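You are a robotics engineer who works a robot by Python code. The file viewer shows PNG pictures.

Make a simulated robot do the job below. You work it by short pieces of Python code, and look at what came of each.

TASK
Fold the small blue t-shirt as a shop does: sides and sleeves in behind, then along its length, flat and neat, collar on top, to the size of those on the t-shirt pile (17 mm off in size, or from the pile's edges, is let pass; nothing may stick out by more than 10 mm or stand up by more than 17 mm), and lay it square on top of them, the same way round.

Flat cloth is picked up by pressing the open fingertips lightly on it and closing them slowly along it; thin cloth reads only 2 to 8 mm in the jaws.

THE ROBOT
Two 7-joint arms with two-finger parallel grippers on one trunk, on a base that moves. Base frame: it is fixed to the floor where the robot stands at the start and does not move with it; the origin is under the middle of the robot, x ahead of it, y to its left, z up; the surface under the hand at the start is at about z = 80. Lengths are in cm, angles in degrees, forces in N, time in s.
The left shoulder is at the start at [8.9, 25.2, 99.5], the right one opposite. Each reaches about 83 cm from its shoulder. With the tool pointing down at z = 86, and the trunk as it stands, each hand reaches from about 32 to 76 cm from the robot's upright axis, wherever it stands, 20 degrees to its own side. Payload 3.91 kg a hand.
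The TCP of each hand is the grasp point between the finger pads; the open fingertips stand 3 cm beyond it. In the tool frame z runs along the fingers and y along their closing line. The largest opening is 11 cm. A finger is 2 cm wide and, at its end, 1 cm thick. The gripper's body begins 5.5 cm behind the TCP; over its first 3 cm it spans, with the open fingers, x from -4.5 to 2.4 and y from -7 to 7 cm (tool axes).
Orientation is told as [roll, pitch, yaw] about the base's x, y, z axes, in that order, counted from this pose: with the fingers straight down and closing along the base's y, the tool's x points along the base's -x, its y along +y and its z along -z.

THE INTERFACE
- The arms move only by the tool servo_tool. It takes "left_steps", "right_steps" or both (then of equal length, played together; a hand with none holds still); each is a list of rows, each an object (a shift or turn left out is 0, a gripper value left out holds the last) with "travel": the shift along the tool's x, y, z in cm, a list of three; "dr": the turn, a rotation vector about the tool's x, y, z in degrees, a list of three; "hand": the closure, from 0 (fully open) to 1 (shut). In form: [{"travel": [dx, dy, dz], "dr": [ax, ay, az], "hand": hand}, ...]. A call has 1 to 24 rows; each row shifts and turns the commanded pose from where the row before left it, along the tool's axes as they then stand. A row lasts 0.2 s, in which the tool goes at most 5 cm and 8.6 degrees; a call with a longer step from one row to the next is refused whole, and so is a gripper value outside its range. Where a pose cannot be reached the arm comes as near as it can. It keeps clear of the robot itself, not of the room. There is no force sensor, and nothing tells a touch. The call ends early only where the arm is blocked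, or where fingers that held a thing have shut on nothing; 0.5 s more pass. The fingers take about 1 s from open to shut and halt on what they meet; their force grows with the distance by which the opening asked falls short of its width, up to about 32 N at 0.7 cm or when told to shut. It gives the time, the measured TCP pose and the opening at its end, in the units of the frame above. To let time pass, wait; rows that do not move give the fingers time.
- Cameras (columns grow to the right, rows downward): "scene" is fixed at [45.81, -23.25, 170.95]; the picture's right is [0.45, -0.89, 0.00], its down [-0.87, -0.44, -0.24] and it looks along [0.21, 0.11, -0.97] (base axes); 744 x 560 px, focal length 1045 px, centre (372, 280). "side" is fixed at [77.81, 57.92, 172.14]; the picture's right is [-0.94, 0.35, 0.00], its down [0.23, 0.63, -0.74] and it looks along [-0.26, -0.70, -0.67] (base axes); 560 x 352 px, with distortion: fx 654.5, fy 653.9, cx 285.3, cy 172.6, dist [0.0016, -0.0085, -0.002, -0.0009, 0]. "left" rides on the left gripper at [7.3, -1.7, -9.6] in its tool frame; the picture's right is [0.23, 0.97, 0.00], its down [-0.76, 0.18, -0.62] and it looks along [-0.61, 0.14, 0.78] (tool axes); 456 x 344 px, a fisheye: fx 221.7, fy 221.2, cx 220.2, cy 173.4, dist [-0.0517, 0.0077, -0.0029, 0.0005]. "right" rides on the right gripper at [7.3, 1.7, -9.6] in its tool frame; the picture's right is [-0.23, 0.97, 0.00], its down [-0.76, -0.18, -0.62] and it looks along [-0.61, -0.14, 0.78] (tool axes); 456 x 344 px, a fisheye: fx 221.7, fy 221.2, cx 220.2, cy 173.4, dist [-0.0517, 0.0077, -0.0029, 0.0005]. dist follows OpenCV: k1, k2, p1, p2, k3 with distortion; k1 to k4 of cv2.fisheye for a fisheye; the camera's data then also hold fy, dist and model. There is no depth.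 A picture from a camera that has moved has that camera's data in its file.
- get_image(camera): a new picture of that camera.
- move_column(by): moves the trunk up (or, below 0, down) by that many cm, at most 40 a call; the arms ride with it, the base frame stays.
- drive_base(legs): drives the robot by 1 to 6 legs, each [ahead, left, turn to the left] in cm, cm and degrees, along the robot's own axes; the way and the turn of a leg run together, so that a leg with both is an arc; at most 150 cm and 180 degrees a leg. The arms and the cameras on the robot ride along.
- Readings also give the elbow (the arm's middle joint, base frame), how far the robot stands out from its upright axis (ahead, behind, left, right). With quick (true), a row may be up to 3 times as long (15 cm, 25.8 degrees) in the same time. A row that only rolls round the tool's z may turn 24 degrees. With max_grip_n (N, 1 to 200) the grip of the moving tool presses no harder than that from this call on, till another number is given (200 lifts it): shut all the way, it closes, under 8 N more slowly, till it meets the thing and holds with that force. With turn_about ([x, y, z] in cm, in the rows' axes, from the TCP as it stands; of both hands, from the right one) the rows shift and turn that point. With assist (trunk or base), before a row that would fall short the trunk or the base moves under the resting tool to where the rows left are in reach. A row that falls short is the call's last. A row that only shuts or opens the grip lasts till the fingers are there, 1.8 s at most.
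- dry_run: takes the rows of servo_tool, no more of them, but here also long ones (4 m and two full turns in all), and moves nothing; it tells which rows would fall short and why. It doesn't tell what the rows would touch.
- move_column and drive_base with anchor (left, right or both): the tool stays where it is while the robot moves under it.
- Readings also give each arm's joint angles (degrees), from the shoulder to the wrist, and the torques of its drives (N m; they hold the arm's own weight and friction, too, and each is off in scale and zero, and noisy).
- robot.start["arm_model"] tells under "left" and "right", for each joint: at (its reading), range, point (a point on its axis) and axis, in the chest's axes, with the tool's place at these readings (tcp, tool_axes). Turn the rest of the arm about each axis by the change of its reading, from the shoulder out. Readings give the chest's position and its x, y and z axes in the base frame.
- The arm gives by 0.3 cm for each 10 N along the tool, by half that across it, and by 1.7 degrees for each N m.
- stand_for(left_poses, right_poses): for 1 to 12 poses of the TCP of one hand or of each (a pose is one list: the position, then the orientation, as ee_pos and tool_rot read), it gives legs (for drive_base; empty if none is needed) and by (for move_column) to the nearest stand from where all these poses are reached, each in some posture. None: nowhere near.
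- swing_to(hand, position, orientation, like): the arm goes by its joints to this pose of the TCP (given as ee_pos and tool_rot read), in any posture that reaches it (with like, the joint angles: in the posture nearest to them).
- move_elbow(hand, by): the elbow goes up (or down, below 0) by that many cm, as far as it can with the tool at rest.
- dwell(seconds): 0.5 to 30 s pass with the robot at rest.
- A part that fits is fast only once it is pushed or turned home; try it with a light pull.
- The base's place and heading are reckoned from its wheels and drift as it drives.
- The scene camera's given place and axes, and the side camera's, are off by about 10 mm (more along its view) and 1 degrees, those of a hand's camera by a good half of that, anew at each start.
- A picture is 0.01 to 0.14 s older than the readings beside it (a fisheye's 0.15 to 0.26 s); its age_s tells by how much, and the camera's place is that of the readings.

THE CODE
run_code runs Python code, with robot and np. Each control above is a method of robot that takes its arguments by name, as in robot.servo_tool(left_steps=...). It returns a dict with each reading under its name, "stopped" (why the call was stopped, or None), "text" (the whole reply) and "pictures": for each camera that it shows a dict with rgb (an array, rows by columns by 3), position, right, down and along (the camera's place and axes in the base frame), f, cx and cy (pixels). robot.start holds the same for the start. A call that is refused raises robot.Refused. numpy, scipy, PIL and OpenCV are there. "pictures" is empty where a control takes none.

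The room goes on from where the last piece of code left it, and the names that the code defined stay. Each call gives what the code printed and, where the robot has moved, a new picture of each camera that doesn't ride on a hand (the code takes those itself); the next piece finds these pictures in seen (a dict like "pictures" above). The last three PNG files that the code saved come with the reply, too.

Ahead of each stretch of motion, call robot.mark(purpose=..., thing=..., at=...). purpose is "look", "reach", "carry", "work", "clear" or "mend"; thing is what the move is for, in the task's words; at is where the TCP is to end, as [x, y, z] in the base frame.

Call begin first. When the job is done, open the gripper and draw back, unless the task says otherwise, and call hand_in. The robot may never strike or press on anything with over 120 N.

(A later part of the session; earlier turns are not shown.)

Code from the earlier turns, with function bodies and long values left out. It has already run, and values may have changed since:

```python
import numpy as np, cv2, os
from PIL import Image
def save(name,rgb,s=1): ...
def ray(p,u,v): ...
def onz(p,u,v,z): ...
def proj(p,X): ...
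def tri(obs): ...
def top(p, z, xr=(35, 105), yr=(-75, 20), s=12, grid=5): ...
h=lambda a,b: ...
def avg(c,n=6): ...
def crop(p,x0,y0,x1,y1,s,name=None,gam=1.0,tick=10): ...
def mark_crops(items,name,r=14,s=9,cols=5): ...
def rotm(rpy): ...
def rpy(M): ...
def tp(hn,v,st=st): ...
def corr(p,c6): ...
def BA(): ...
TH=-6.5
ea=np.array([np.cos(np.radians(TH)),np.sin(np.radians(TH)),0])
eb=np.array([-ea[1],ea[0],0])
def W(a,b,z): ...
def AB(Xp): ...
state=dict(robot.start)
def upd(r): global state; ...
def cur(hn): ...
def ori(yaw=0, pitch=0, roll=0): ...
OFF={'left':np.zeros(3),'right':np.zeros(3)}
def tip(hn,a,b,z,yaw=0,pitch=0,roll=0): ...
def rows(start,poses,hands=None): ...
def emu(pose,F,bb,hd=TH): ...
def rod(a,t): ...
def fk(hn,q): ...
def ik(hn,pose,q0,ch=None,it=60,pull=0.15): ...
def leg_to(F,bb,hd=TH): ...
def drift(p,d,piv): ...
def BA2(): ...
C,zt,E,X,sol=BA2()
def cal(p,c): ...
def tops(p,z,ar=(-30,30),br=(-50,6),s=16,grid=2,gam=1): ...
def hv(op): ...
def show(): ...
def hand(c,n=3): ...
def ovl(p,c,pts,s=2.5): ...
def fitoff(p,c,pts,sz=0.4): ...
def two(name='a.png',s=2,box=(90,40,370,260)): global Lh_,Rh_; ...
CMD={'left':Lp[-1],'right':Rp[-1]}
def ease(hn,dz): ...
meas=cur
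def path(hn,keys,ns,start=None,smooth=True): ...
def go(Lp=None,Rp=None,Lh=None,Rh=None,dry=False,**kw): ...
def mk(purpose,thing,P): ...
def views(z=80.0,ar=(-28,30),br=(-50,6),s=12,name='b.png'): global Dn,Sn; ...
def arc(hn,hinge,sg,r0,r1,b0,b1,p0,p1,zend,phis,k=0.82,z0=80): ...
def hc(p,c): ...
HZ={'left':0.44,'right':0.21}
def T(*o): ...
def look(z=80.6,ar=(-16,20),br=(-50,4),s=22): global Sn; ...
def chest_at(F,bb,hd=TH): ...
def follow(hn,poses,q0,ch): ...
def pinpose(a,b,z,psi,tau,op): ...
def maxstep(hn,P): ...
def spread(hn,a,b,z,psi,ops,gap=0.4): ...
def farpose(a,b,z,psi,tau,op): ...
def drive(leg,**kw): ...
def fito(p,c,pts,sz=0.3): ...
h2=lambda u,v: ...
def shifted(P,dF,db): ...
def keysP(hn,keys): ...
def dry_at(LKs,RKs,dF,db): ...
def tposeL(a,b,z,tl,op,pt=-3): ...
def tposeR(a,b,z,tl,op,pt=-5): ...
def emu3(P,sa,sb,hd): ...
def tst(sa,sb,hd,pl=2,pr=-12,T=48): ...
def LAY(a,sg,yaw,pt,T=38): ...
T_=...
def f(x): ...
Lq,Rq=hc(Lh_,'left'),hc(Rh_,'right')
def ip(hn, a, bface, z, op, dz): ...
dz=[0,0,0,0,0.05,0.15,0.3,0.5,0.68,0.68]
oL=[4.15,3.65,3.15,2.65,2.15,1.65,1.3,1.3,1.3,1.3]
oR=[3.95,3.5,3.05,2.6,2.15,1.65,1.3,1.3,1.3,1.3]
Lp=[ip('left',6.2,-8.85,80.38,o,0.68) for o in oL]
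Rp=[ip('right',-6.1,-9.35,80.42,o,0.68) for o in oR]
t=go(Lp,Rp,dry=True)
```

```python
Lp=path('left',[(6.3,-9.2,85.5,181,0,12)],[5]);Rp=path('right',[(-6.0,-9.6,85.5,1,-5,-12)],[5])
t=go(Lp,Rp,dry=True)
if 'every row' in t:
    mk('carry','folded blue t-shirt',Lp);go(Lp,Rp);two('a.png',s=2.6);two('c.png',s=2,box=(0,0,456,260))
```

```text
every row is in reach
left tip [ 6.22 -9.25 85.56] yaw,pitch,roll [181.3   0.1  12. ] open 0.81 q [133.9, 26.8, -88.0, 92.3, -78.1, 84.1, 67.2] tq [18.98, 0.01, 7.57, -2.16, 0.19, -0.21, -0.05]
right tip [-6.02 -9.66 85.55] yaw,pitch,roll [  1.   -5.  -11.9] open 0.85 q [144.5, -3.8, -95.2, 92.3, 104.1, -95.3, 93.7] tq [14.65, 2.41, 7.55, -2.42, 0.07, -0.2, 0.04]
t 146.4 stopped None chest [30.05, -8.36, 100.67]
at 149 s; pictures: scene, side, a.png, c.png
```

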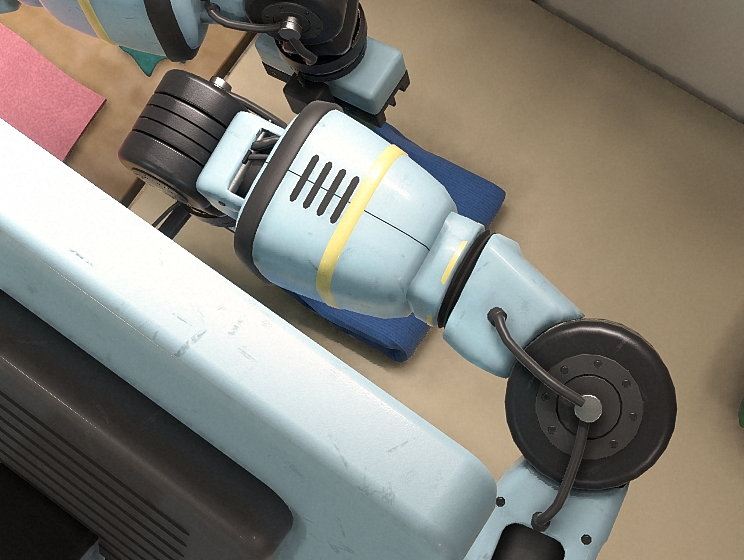

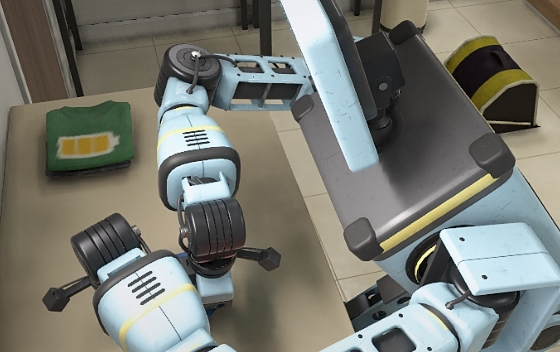

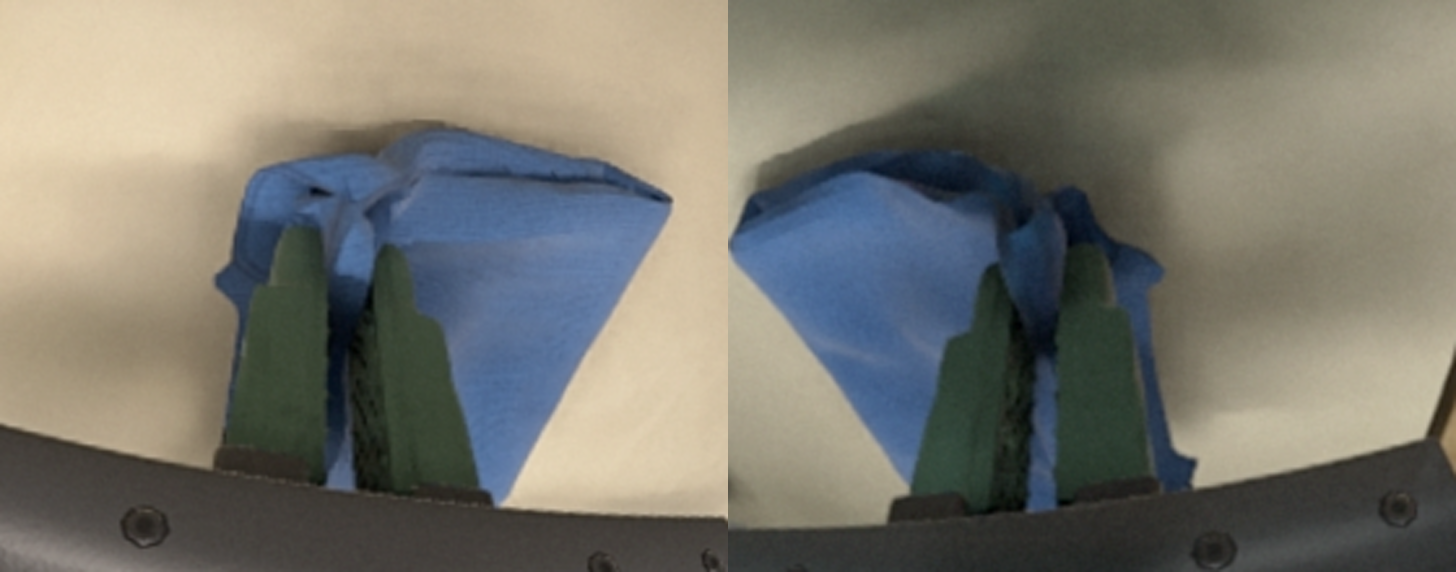

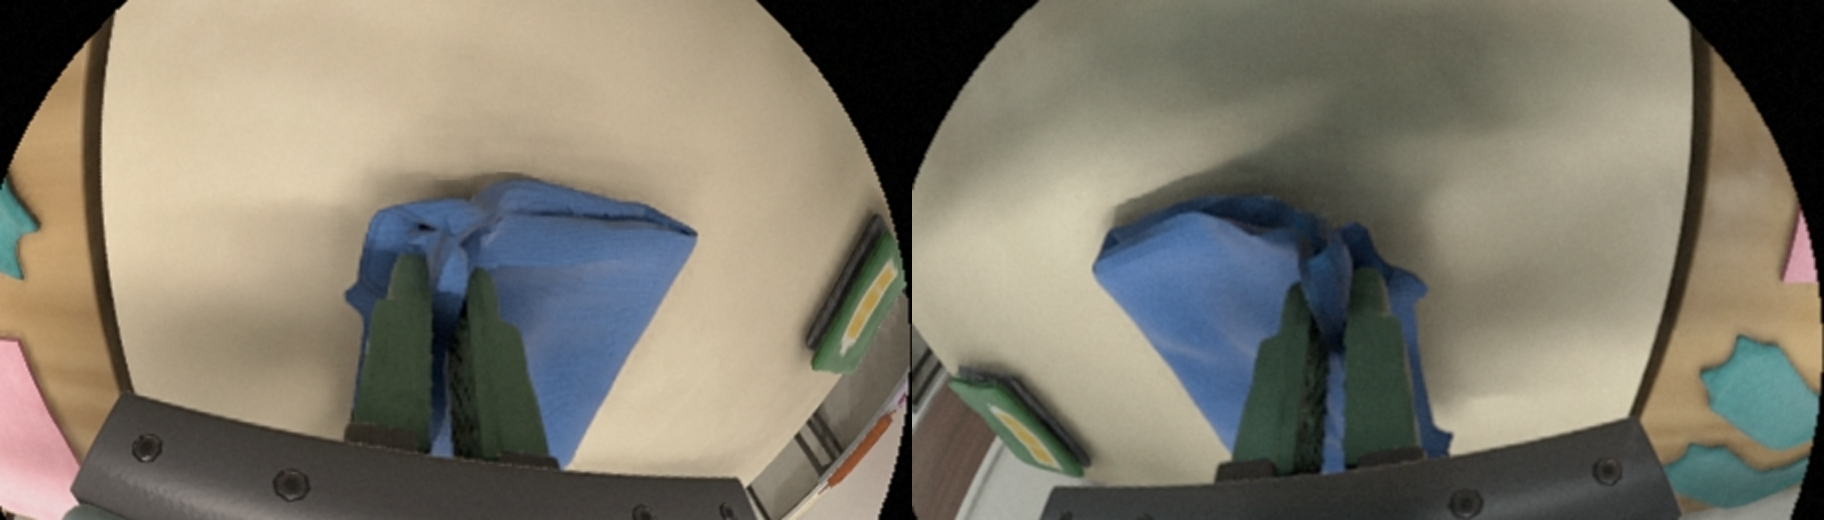

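```python
Lp=path('left',[(8.2,-11,93.5,180,2,0),(11.9,-13.5,101,180,5,-27)],[5,6]);Rp=path('right',[(-4.1,-11.2,93.5,0,-10,0),(-0.4,-13.5,101,0,-13,27)],[5,6])
print(maxstep('left',Lp),maxstep('right',Rp))
t=go(Lp,Rp,dry=True)
if 'every row' in t:
    mk('carry','folded blue t-shirt',Lp);go(Lp,Rp);two('c.png',s=2,box=(0,0,456,260))
    print(AB(np.r_[state['robot x, y, heading'][:2],0]-OFF['right']))
```

```text
(np.float64(1.82), np.float64(5.52)) (np.float64(1.8), np.float64(5.5))
left hand would fall short: row 10, 11 (row 10: the arm would meet the other arm; short by 0.6 cm and 2.0 degrees; no clear posture reaches the last pose from here; it does with the base 0.0 cm ahead and -10.0 to the left; it does with the tool turned by [-1.0, -13.0, -7.0] degrees about the base axes; with assist the robot looks for a place from which the rows are in reach)
at 149 s; pictures: scene, side
```

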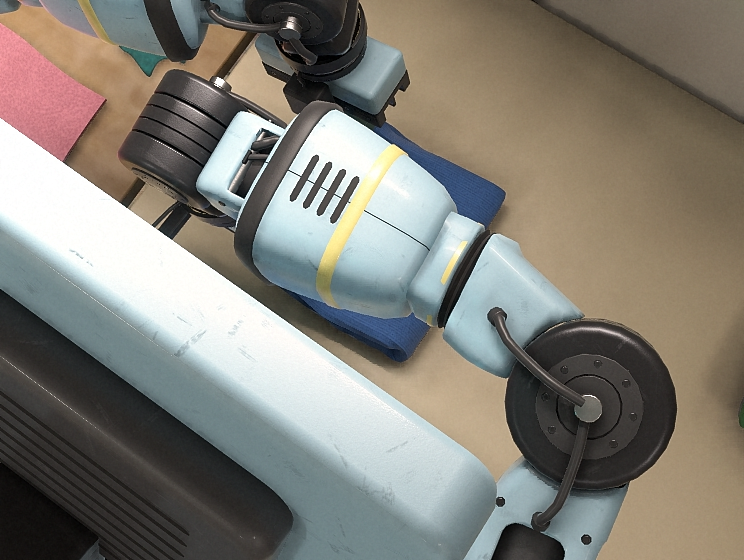

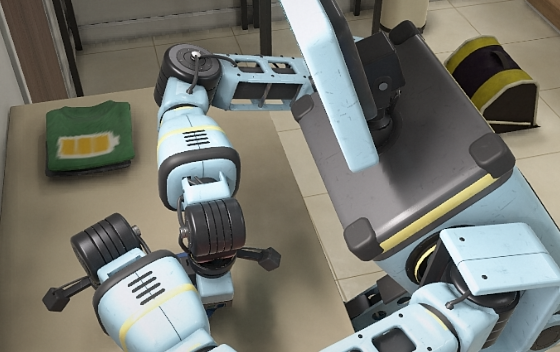

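```python
def lift(ac,bb,T,pl,pr,z=101):
    return (path('left',[(6.15+ac*.35,-9.3+(bb+9.3)*.4,93.5,180,pl*.5,0),(ac+6.15,bb,z,180,pl,-T)],[5,6]),path('right',[(-6.15+ac*.35,-9.6+(bb+9.6)*.4,93.5,0,(pr-5)/2,0),(ac-6.15,bb,z,0,pr,T)],[5,6]))
for ac,bb,T,pl,pr in((5,-12,25,2,-17),(4,-12,25,3,-16),(4,-11,25,2,-15),(3,-12,28,3,-15)):
    Lp,Rp=lift(ac,bb,T,pl,pr)
    def seq(hn,P,k):
        return P+[emu3([tip(hn,*k)],-45.5,-53,hd)[0] for hd in(0,-8,-16,-23)]
    kl=(ac+3.7+6.15,-50,101,180,pl,-T);kr=(ac+3.7-6.15,-50,101,0,pr,T)
    Lx=seq('left',Lp,kl)+emu3(keysP('left',LAY(17.3,-1,180,4,35)[1:5]),-45.5,-53,-23);Rx=seq('right',Rp,kr)+emu3(keysP('right',LAY(5.0,1,0,-15,35)[1:5]),-45.5,-53,-23)
    t=robot.dry_run(left_steps=rows(CMD['left'],Lx),right_steps=rows(CMD['right'],Rx))['text'];print(ac,bb,T,pl,pr,' | '.join(l[:140] for l in t.split('\n')))
```

```text
5 -12 25 2 -17 left hand would fall short: row 11, 12 (row 11: the arm would meet the robot's body; short by 0.5 cm and 2.0 degrees; the last pose is in re
4 -12 25 3 -16 left hand would fall short: row 12 (row 12: the arm would meet the robot's body; short by 1.0 cm and 0.0 degrees; the last pose is in reach 
4 -11 25 2 -15 left hand would fall short: row 12 (row 12: the arm would meet the robot's body; short by 1.4 cm and 0.0 degrees; the last pose is in reach 
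3 -12 28 3 -15 left hand would fall short: row 12 (row 12: the arm would meet the robot's body; short by 1.2 cm and 0.0 degrees; the last pose is in reach
at 149 s; pictures: scene, side
```

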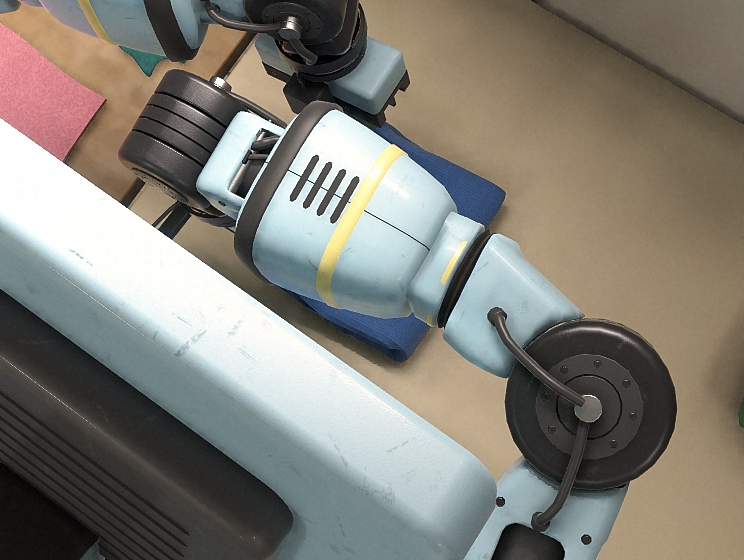

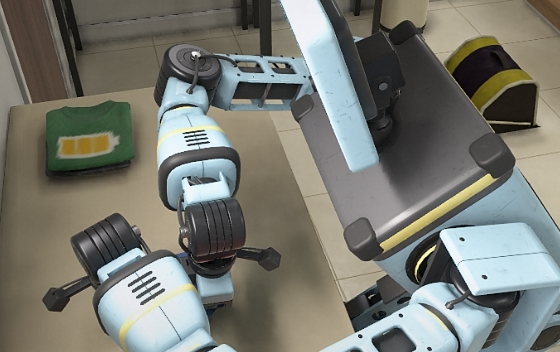

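```python
ac,bb,T,pl,pr=3.5,-10.3,25,3,-15
Lp,Rp=lift(ac,bb,T,pl,pr)
bs=AB(np.r_[state['robot x, y, heading'][:2],0]-OFF['right']);print(bs)
dA,dB=-45.5-bs[0],-53-bs[1]
def seq(hn,P,k): return P+[emu3([tip(hn,*k)],-45.5,-53,hd)[0] for hd in(-5,-11,-17,-22)]
kl=(ac+dA+6.15,bb+dB,101,180,pl,-T);kr=(ac+dA-6.15,bb+dB,101,0,pr,T);print(kl)
Lx=seq('left',Lp,kl)+emu3(keysP('left',LAY(17.3,-1,180,4,35)[1:5]),-45.5,-53,-22);Rx=seq('right',Rp,kr)+emu3(keysP('right',LAY(5.0,1,0,-15,35)[1:5]),-45.5,-53,-22)
t=robot.dry_run(left_steps=rows(CMD['left'],Lx),right_steps=rows(CMD['right'],Rx))['text'];print(t)
if 'every row' in t:
    mk('carry','folded blue t-shirt',Lp);go(Lp,Rp);two('c.png',s=2,box=(0,0,456,260))
```

```text
[-48.92 -15.85   0.  ]
(np.float64(13.070601852108341), np.float64(-47.45000998734484), 101, 180, 3, -25)
every row is in reach
left tip [  9.55 -10.32 101.09] yaw,pitch,roll [180.1   3.  -25.1] open 0.74 q [156.8, -5.8, -104.4, 50.3, -74.1, 115.1, 49.8] tq [19.47, 4.72, 4.24, -4.26, -0.24, 0.22, -0.09]
right tip [ -2.65 -10.37 101.  ] yaw,pitch,roll [  0.1 -15.2  25.1] open 0.78 q [147.4, 19.3, -76.7, 104.8, 101.0, -78.2, 87.3] tq [15.31, 0.58, 7.68, -2.74, -0.26, 0.43, 0.1]
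t 151.4 stopped None chest [30.05, -8.36, 100.59]
at 152 s; pictures: scene, side, c.png
```

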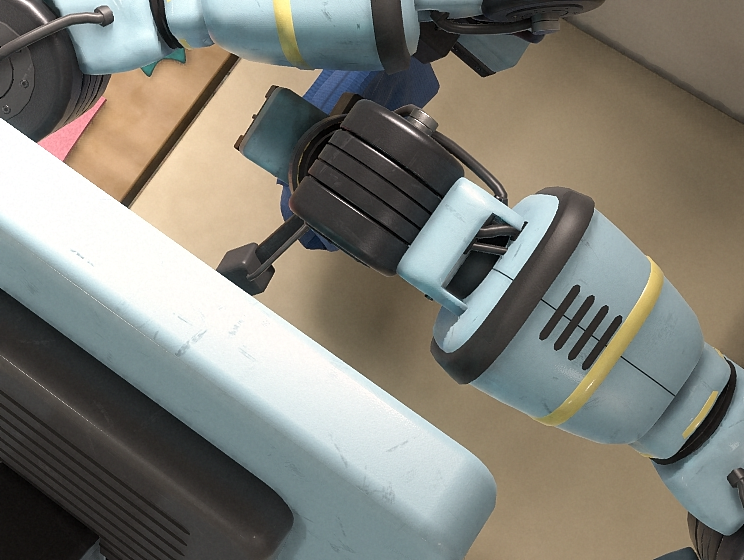

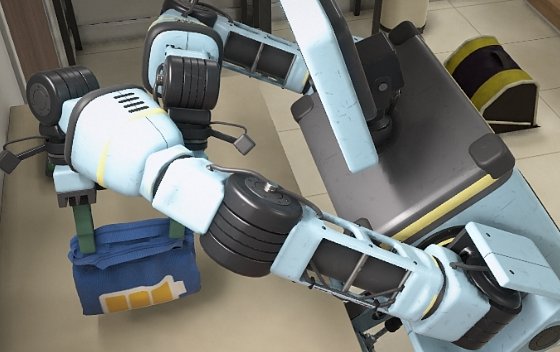

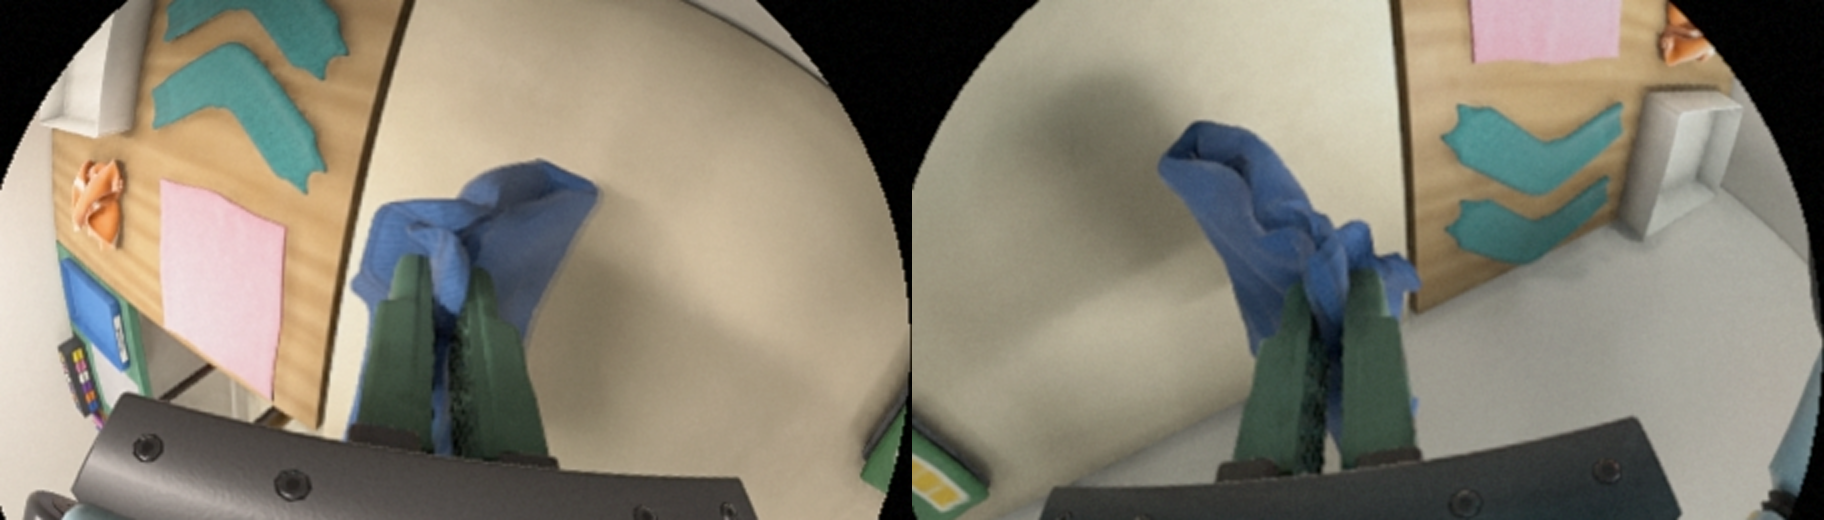

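```python
Lq,Rq=hc(Lh_,'left'),hc(Rh_,'right');Dn=cal(avg('side',3),'side');Sn=cal(avg('scene',2),'scene')
crop(Dn,55,200,215,330,7,'a.png',0.7)
print('far bottom',T_:=tri([(Lq,*h2(585,180)),(Dn,84,314)]),AB(T_[0]))
print('near bottom',T_:=tri([(Rq,*h2(1175,140)),(Dn,200,288)]),AB(T_[0]))
print('far bottom S',T_:=tri([(Lq,*h2(597,187)),(Sn,439,88)]),AB(T_[0]))
print('near bottom S',T_:=tri([(Rq,*h2(1160,165)),(Sn,335,251)]),AB(T_[0]))
```

```text
far bottom (array([ 84.69, -11.53,  84.73]), [0.32, 0.32]) [ 12.77 -12.36  84.73]
near bottom (array([ 67.08, -10.12,  85.08]), [0.61, 0.61]) [ -4.89 -12.96  85.08]
far bottom S (array([ 84.5 , -12.73,  87.02]), [0.22, 0.22]) [ 12.72 -13.58  87.02]
near bottom S (array([ 66.83, -11.66,  89.21]), [0.22, 0.22]) [ -4.96 -14.52  89.21]
at 152 s; pictures: a.png
```

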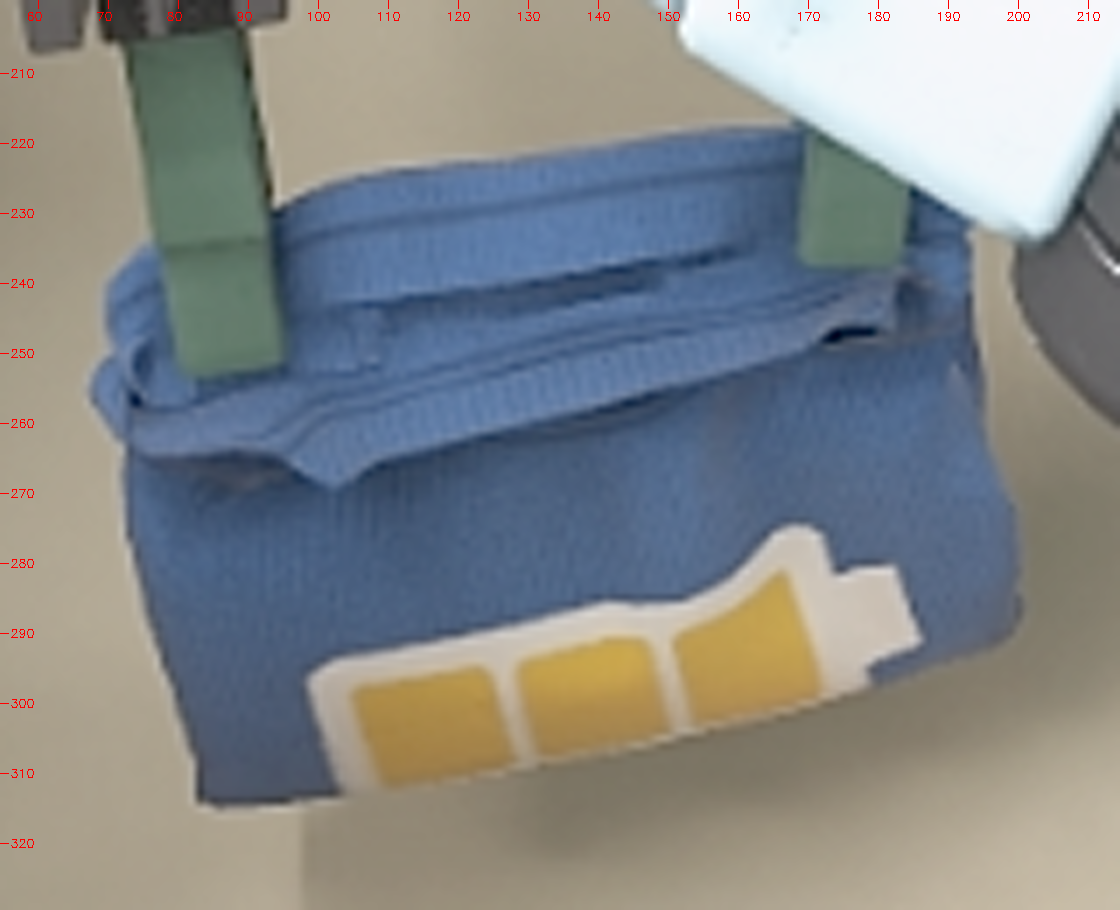

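```python
def LAY2(a,sg,yaw,pt,a0,T=35):
    return [(a0,-44.5,101,yaw,pt,25*sg),(a-1,-46,98.3,yaw,pt,30*sg),(a,-52,96.6,yaw,pt,32*sg),(a,-57.5,94.3,yaw,pt,T*sg),(a,-61.5,90,yaw,pt,T*sg),(a,-63.3,86.7,yaw,pt,T*sg),(a,-65.3,86,yaw,pt,T*sg)]
for sa,sb,hd in((-45.5,-53,-22),(-45.5,-52,-20),(-45,-50.5,-23),(-45,-50.5,-20)):
    a0=3.5+sa-bs[0]
    Lx=emu3(keysP('left',LAY2(17.1,-1,180,3,a0+6.15)),sa,sb,hd);Rx=emu3(keysP('right',LAY2(4.8,1,0,-15,a0-6.15)),sa,sb,hd)
    t=robot.dry_run(left_steps=rows(CMD['left'],Lx),right_steps=rows(CMD['right'],Rx))['text'];print(sa,sb,hd,' | '.join(l[:140] for l in t.split('\n')))
```

```text
-45.5 -53 -22 every row is in reach
-45.5 -52 -20 left hand would fall short: row 6, 7 (row 6: the arm would meet the robot's body; short by 3.3 cm and 0.0 degrees; no clear posture reaches 
-45 -50.5 -23 left hand would fall short: row 7 (row 7: the arm would meet the robot's body; short by 2.0 cm and 0.0 degrees; no clear posture reaches the
-45 -50.5 -20 left hand would fall short: row 5, 6, 7 (row 5: the arm would meet the robot's body; short by 2.0 cm and 0.0 degrees; no clear posture reach
at 152 s; pictures: scene, side
```

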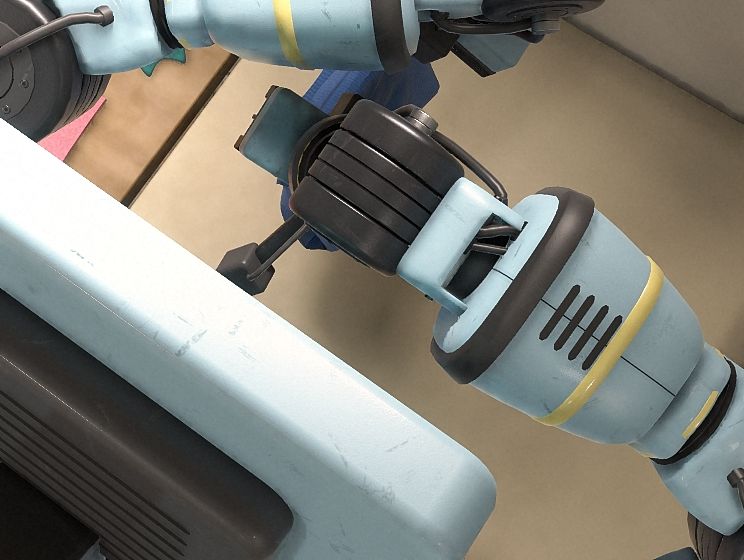

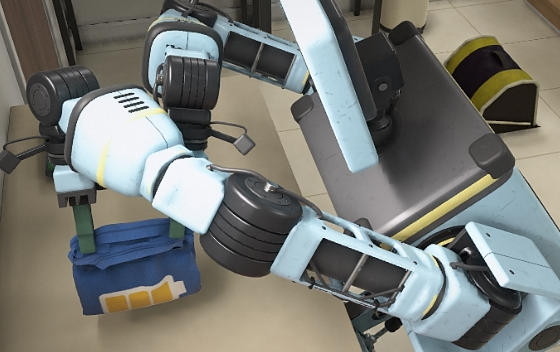

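```python
robot.mark(purpose='carry',thing='folded blue t-shirt',at=[float(v) for v in tip('left',13,-44.5,101,180,3,-25)[0]])
r=drive([3.5,-34.2,0])
def legto(sa,sb,hd):
    x,y,hh=state['robot x, y, heading'];t=W(sa,sb,0)+OFF['right']*[1,1,0];d=t[:2]-[x,y];dh=TH+hd-hh;a=np.radians(hh+dh/2)
    return [float(d[0]*np.cos(a)+d[1]*np.sin(a)),float(-d[0]*np.sin(a)+d[1]*np.cos(a)),float(dh)]
if not r['stopped']:
    lg=legto(-45.5,-53,-22.5);print(lg)
    r=drive(lg,anchor='both')
    print(r['text'])
two('c.png',s=2,box=(0,0,456,260))
print(AB(np.r_[state['robot x, y, heading'][:2],0]-OFF['right']))
```

```text
None [22.75 -7.5  -6.8 ] [ 22.58 -41.65  -6.4 ]
left tip [ 13.06 -44.08 101.02] yaw,pitch,roll [180.3   3.1 -25. ] open 0.74 q [156.7, -5.7, -104.3, 50.3, -74.2, 115.0, 49.9] tq [19.48, 4.61, 3.73, -4.34, -0.23, 0.31, -0.01]
right tip [  0.83 -44.14 101.01] yaw,pitch,roll [  0.3 -15.2  25. ] open 0.78 q [147.5, 19.1, -76.7, 104.7, 101.0, -78.3, 87.3] tq [14.98, 0.81, 7.89, -2.91, -0.19, 0.51, 0.06]
t 155.6 stopped None chest [29.72, -42.47, 100.59]
[0.3504885301376912, -3.1930202316664777, -22.6]
None [ 22.58 -41.65  -6.4 ] [ 22.   -44.53 -22.9 ]
left tip [ 12.86 -43.09 101.06] yaw,pitch,roll [181.2   3.  -24.9] open 0.74 q [163.5, 27.6, -109.3, 83.3, -70.2, 115.8, 66.3] tq [16.8, -0.4, 5.94, -4.81, -0.16, 0.34, -0.03]
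right tip [  0.62 -43.38 101.01] yaw,pitch,roll [  1.1 -15.3  24.9] open 0.78 q [147.5, -6.7, -75.5, 83.0, 102.0, -75.7, 73.8] tq [14.36, 4.22, 7.94, -2.12, -0.08, 0.56, 0.07]
t 159.2 stopped None chest [28.74, -47.02, 100.58]
time: 159.2
left_ee_pos: [80.61, -43.19, 103.78]
left_tool_rot: [-24.9, 3.0, 174.7]
left_opening: 0.74
left_joint angles: [163.5, 27.6, -109.3, 83.3, -70.2, 115.8, 66.3]
left_joint torques: [16.8, -0.4, 5.94, -4.81, -0.16, 0.34, -0.03]
left_elbow: [68.2, -22.41, 117.31]
right_ee_pos: [68.02, -41.65, 103.63]
right_tool_rot: [24.9, -15.3, -5.4]
right_opening: 0.78
right_joint angles: [147.5, -6.7, -75.5, 83.0, 102.0, -75.7, 73.8]
right_joint torques: [14.36, 4.22, 7.94, -2.12, -0.08, 0.56, 0.07]
right_elbow: [50.82, -76.39, 112.0]
trunk travel left (down, up): [-25.3, 26.1]
robot x, y, heading: [22.0, -44.53, -22.9]
stands out: [64.0, 32.0, 46.0, 31.0]
chest position: [28.74, -47.02, 100.58]
chest axes: [[0.7439, -0.3164, -0.5886], [0.3914, 0.9202, 0.0001], [0.5416, -0.2304, 0.8084]]
cut short: leg 1
[-45.47 -52.73   0.  ]
at 159 s; pictures: scene, side, c.png
```

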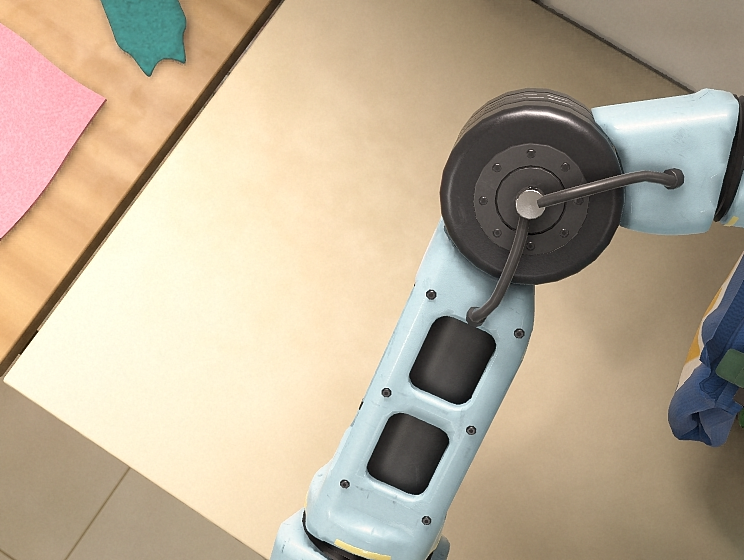

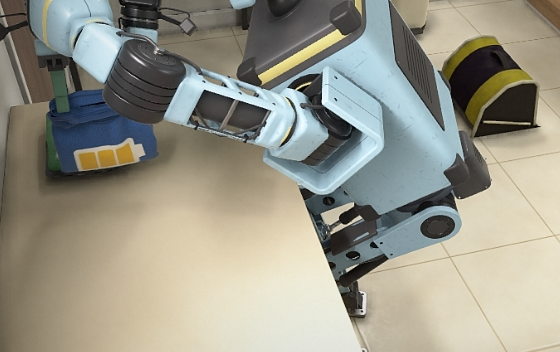

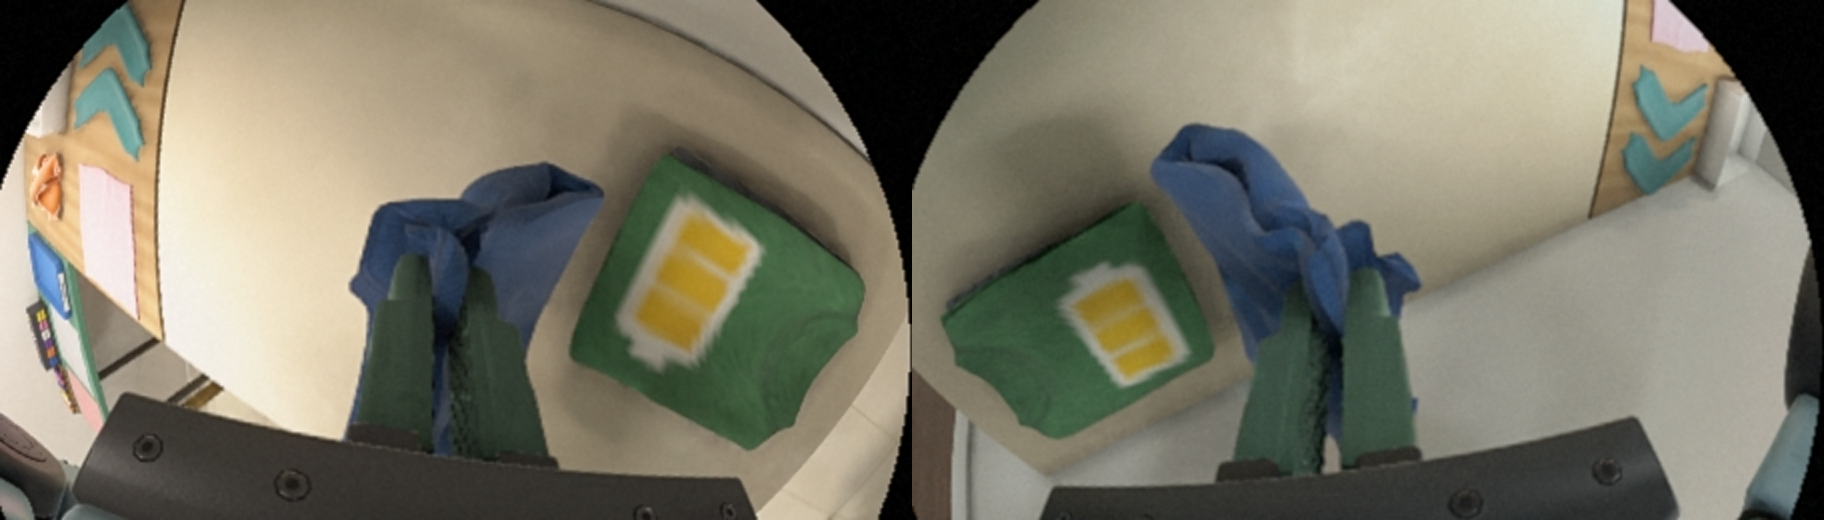

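```python
for hn in('left','right'): print(hn, CMD[hn][0], meas(hn)[0])
show()
two('a.png',s=2,box=(0,0,456,344))
Dn=cal(avg('side',3),'side')
crop(Dn,280,0,560,220,4,'b.png',0.85,20)
for k in('pr1','pr2','pr3','pcn','pcf'): print(k,AB(X[k]),proj(hc(Lh_,'left'),X[k]),proj(hc(Rh_,'right'),X[k]),proj(Dn,X[k]))
```

```text
left [ 80.67 -44.2  103.73] [ 80.61 -43.19 103.78]
right [ 68.13 -42.42 103.63] [ 68.02 -41.65 103.63]
left tip [ 12.86 -43.09 101.06] yaw,pitch,roll [181.2   3.  -24.9] open 0.74 q [163.5, 27.6, -109.3, 83.3, -70.2, 115.8, 66.3] tq [16.8, -0.4, 5.94, -4.81, -0.16, 0.34, -0.03]
right tip [  0.62 -43.38 101.01] yaw,pitch,roll [  1.1 -15.3  24.9] open 0.78 q [147.5, -6.7, -75.5, 83.0, 102.0, -75.7, 73.8] tq [14.36, 4.22, 7.94, -2.12, -0.08, 0.56, 0.07]
t 159.2 stopped None chest [28.74, -47.02, 100.58]
pr1 [ 12.15 -56.52  82.99] [352.79 148.91] [ 99.64 165.31] [ 84.16 145.86]
pr2 [  8.84 -56.51  82.98] [341.66 167.33] [ 90.15 151.24] [100.48 143.44]
pr3 [ 15.4  -56.62  83.33] [364.44 130.8 ] [108.12 179.16] [ 67.65 146.73]
pcn [  6.08 -72.25  82.64] [398.08 220.07] [ 14.46 180.64] [109.95  99.55]
pcf [ 15.85 -72.28  82.54] [430.04 176.65] [ 46.16 210.74] [ 65.64 106.06]
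at 159 s; pictures: a.png, b.png
```

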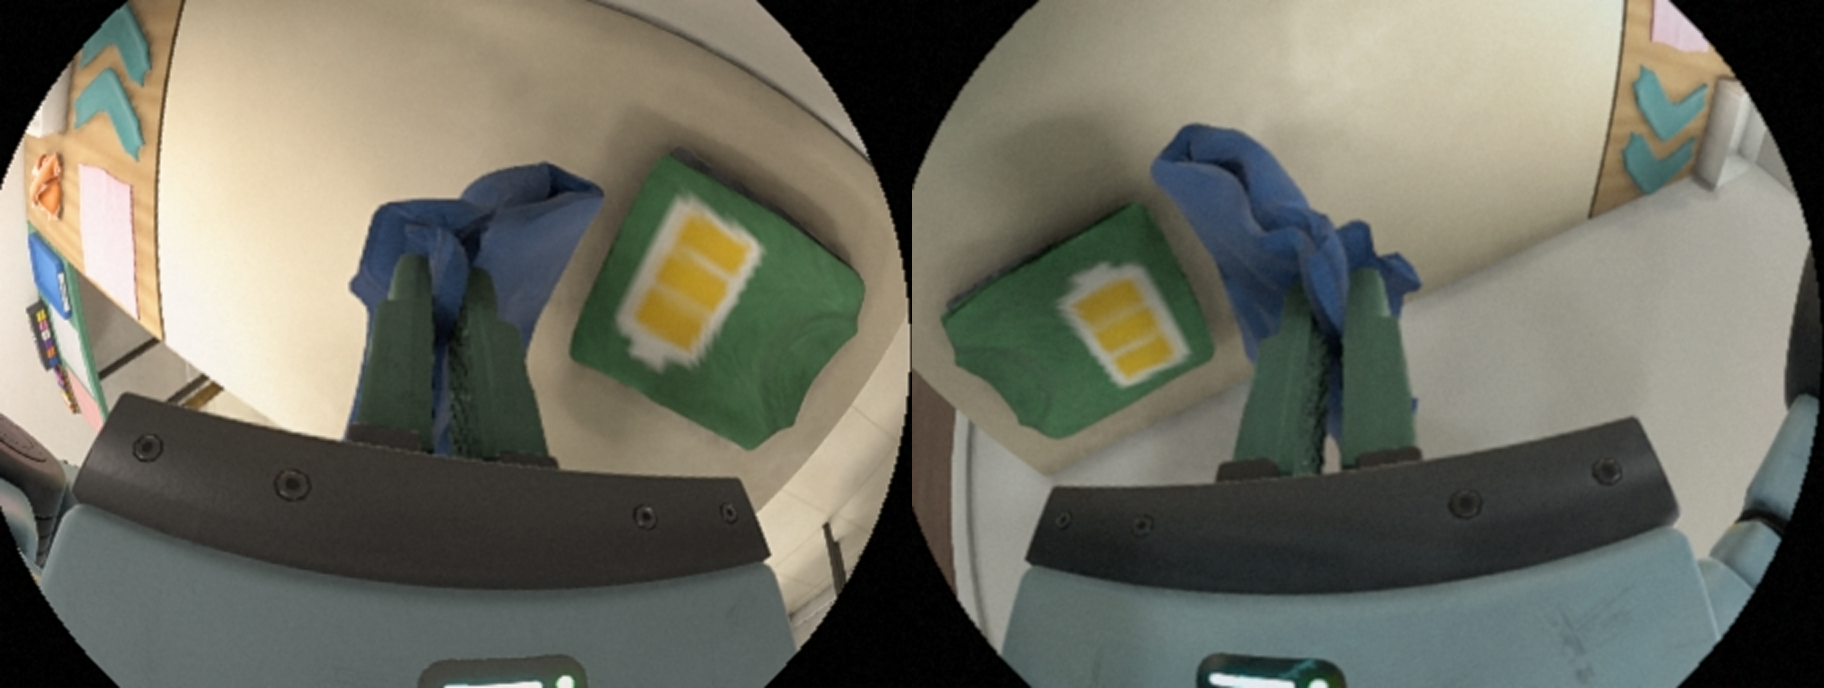

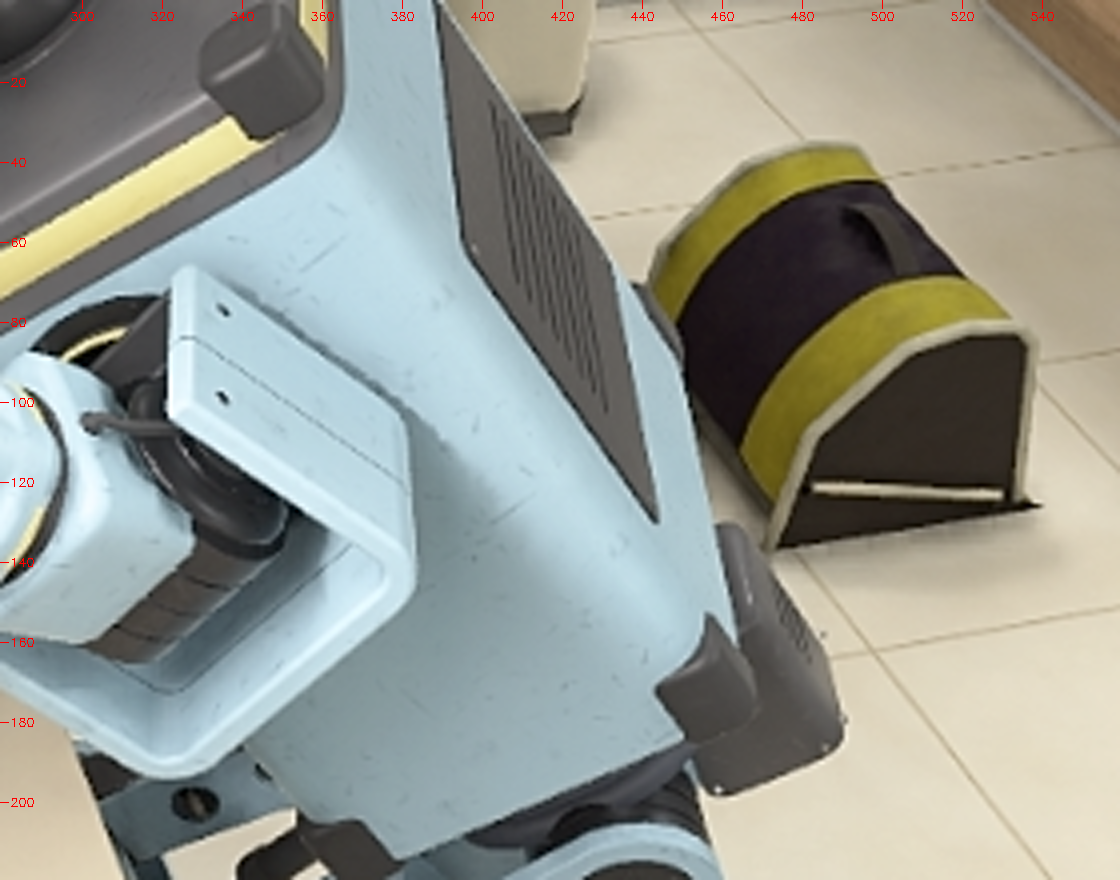

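```python
def bars(p,box):
    im=p['rgb'].astype(float);R_,G_,B_=im[...,0],im[...,1],im[...,2]
    m=((R_-B_)/(R_+1)>0.6)&(R_>120)&(R_>G_)
    mm=np.zeros_like(m);x0,y0,x1,y1=box;mm[y0:y1,x0:x1]=m[y0:y1,x0:x1]
    n,lab,st,ce=cv2.connectedComponentsWithStats(mm.astype(np.uint8),connectivity=4)
    return [(ce[i].round(1),st[i,4]) for i in range(1,n) if st[i,4]>20]
print(bars(Lh_,(300,80,400,200)));print(bars(Rh_,(60,120,150,200)))
Image.fromarray(np.hstack([crop(Lh_,270,60,450,240,5,None,0.85,20),crop(Rh_,0,70,180,250,5,None,0.85,20)])).save('a.png')
crop(Dn,0,40,280,260,4,'b.png',0.85,20)
```

```text
[(array([344.4, 141.2]), np.int32(1680))]
[(array([ 97.9, 152.4]), np.int32(261)), (array([107. , 164.4]), np.int32(346)), (array([115.9, 177.5]), np.int32(268))]
at 159 s; pictures: a.png, b.png
```

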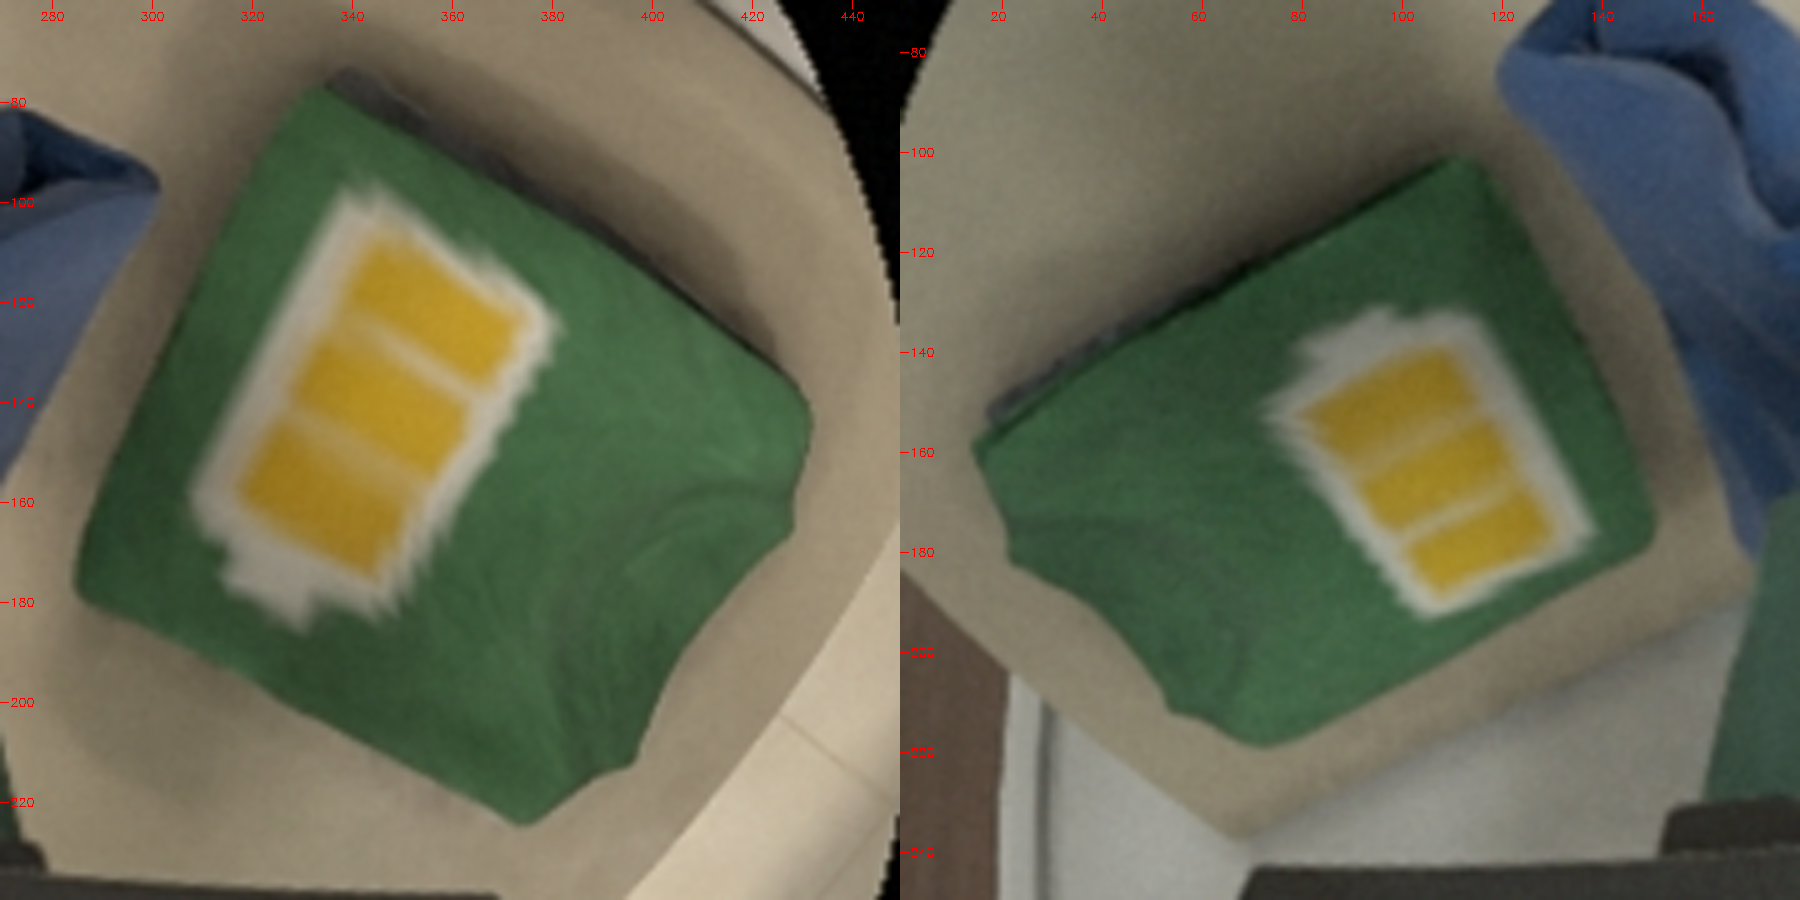

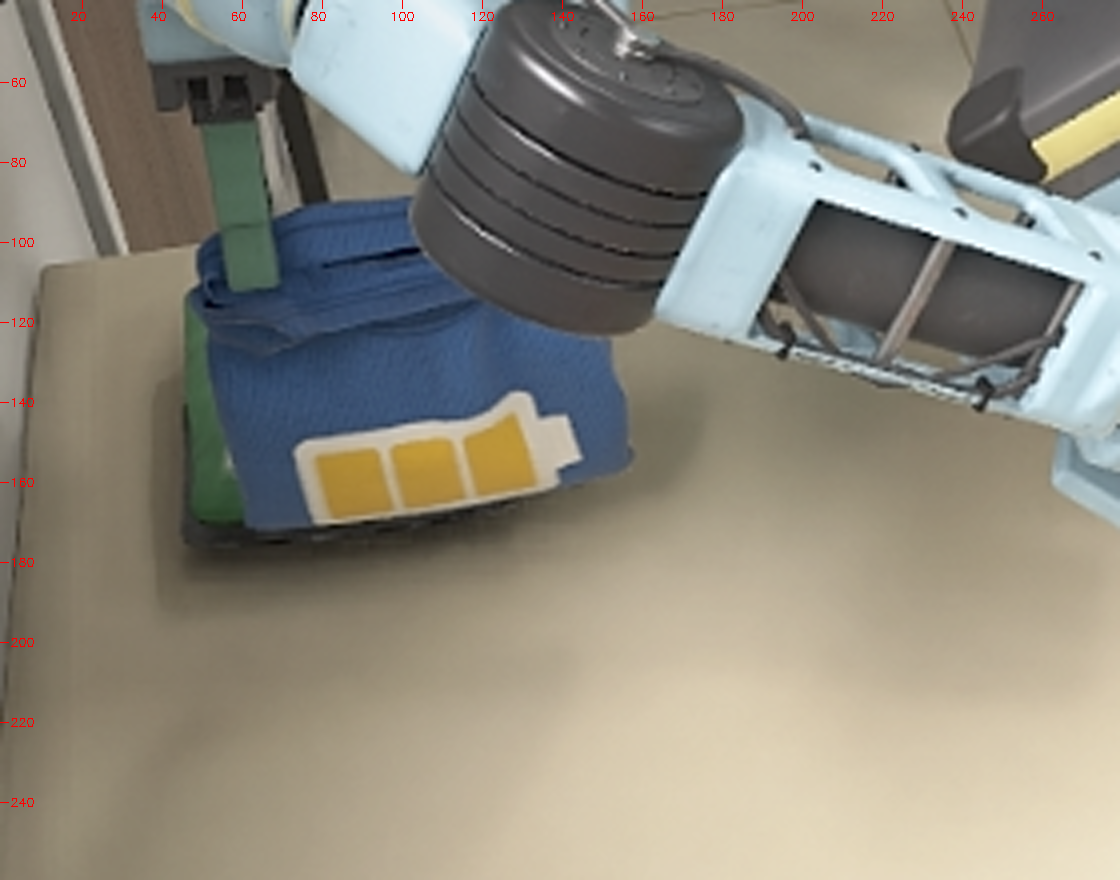

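```python
dL=fito(Lh_,'left',[(X['pr3'],np.array([356.3,121.5])),(X['pr1'],np.array([345.5,139.5])),(X['pr2'],np.array([334.7,159.3])),(X['pcf'],np.array([428,166.])),(X['pcn'],np.array([396,212.]))])
dR=fito(Rh_,'right',[(X['pr2'],np.array([97.9,152.4])),(X['pr1'],np.array([107,164.4])),(X['pr3'],np.array([115.9,177.5])),(X['pcn'],np.array([21.5,181.])),(X['pcf'],np.array([53.5,211.5]))])
print(Lh_['position'],Rh_['position'],Lh_.get('age_s'))
print(state['robot x, y, heading'])
```

```text
left true-assumed (a,b,z), rot [-0.53 -1.48  0.12 -0.   -0.    0.53] res [ 0.8 -0.8  0.4 -0.1  0.5 -0.9 -1.2  1.7 -0.7  0.7 -0.9 -2.5  0.4 -0.
 -0.   1.8]
right true-assumed (a,b,z), rot [-0.75 -0.95  0.11 -0.14 -0.26  0.18] res [ 0.4 -1.   0.4  0.8 -0.3  1.4 -0.4 -0.2 -0.9 -0.9 -1.3 -1.6  0.4 -0.5
 -0.9  0.6]
[ 87.11 -46.25 113.58] [ 58.29 -43.18 110.84] 0.206
[22.0, -44.53, -22.9]
at 159 s; pictures: none, as the robot has not moved
```

```python
for hn,d in(('left',dL),('right',dR)):
    OFF[hn]=OFF[hn]-d[0]*ea-d[1]*eb;HZ[hn]+=d[2];CMD[hn]=meas(hn)
show()
Image.fromarray(np.hstack([tops(hc(Lh_,'left'),83,(-8,26),(-78,-36),18,gam=.8),tops(hc(Rh_,'right'),83,(-8,26),(-78,-36),18,gam=.8)])).save('a.png')
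for Tl in(35,25):
    KL=[(16.1,-47,98.3,180,3,-28),(17.1,-52,96.6,180,3,-min(30,Tl)),(17.1,-57.5,94.3,180,3,-Tl),(17.1,-61.5,90,180,3,-Tl),(17.1,-63.3,86.7,180,3,-Tl),(17.1,-65.3,86,180,3,-Tl)]
    KR=[(k[0]-12.3,k[1],k[2],0,-15,-k[5]) for k in KL]
    go(keysP('left',KL),keysP('right',KR),dry=True)
```

```text
left tip [ 12.33 -44.56 101.06] yaw,pitch,roll [181.2   3.  -24.9] open 0.74 q [163.5, 27.6, -109.3, 83.3, -70.2, 115.8, 66.3] tq [16.8, -0.4, 5.94, -4.81, -0.16, 0.34, -0.03]
right tip [ -0.13 -44.33 101.01] yaw,pitch,roll [  1.1 -15.3  24.9] open 0.78 q [147.5, -6.7, -75.5, 83.0, 102.0, -75.7, 73.8] tq [14.36, 4.22, 7.94, -2.12, -0.08, 0.56, 0.07]
t 159.2 stopped None chest [28.74, -47.02, 100.58]
left hand would fall short: row 4, 5, 6 (row 4: the arm would meet the robot's body; short by 2.0 cm and 0.0 degrees; no clear posture reaches the last pose from here; it does with the base 7.1 cm ahead and -7.1 to the left and the trunk moved by 15.0; with assist the robot looks for a place from which the rows are in reach)
left hand would fall short: row 6 (row 6: the arm would meet the robot's body; short by 0.8 cm and 0.0 degrees; no clear posture reaches the last pose from here; it does with the base 7.1 cm ahead and -7.1 to the left; it does with the tool turned by [-23.0, -17.0, -10.0] degrees about the base axes; with assist the robot looks for a place from which the rows are in reach)
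at 159 s; pictures: scene, side, a.png
```

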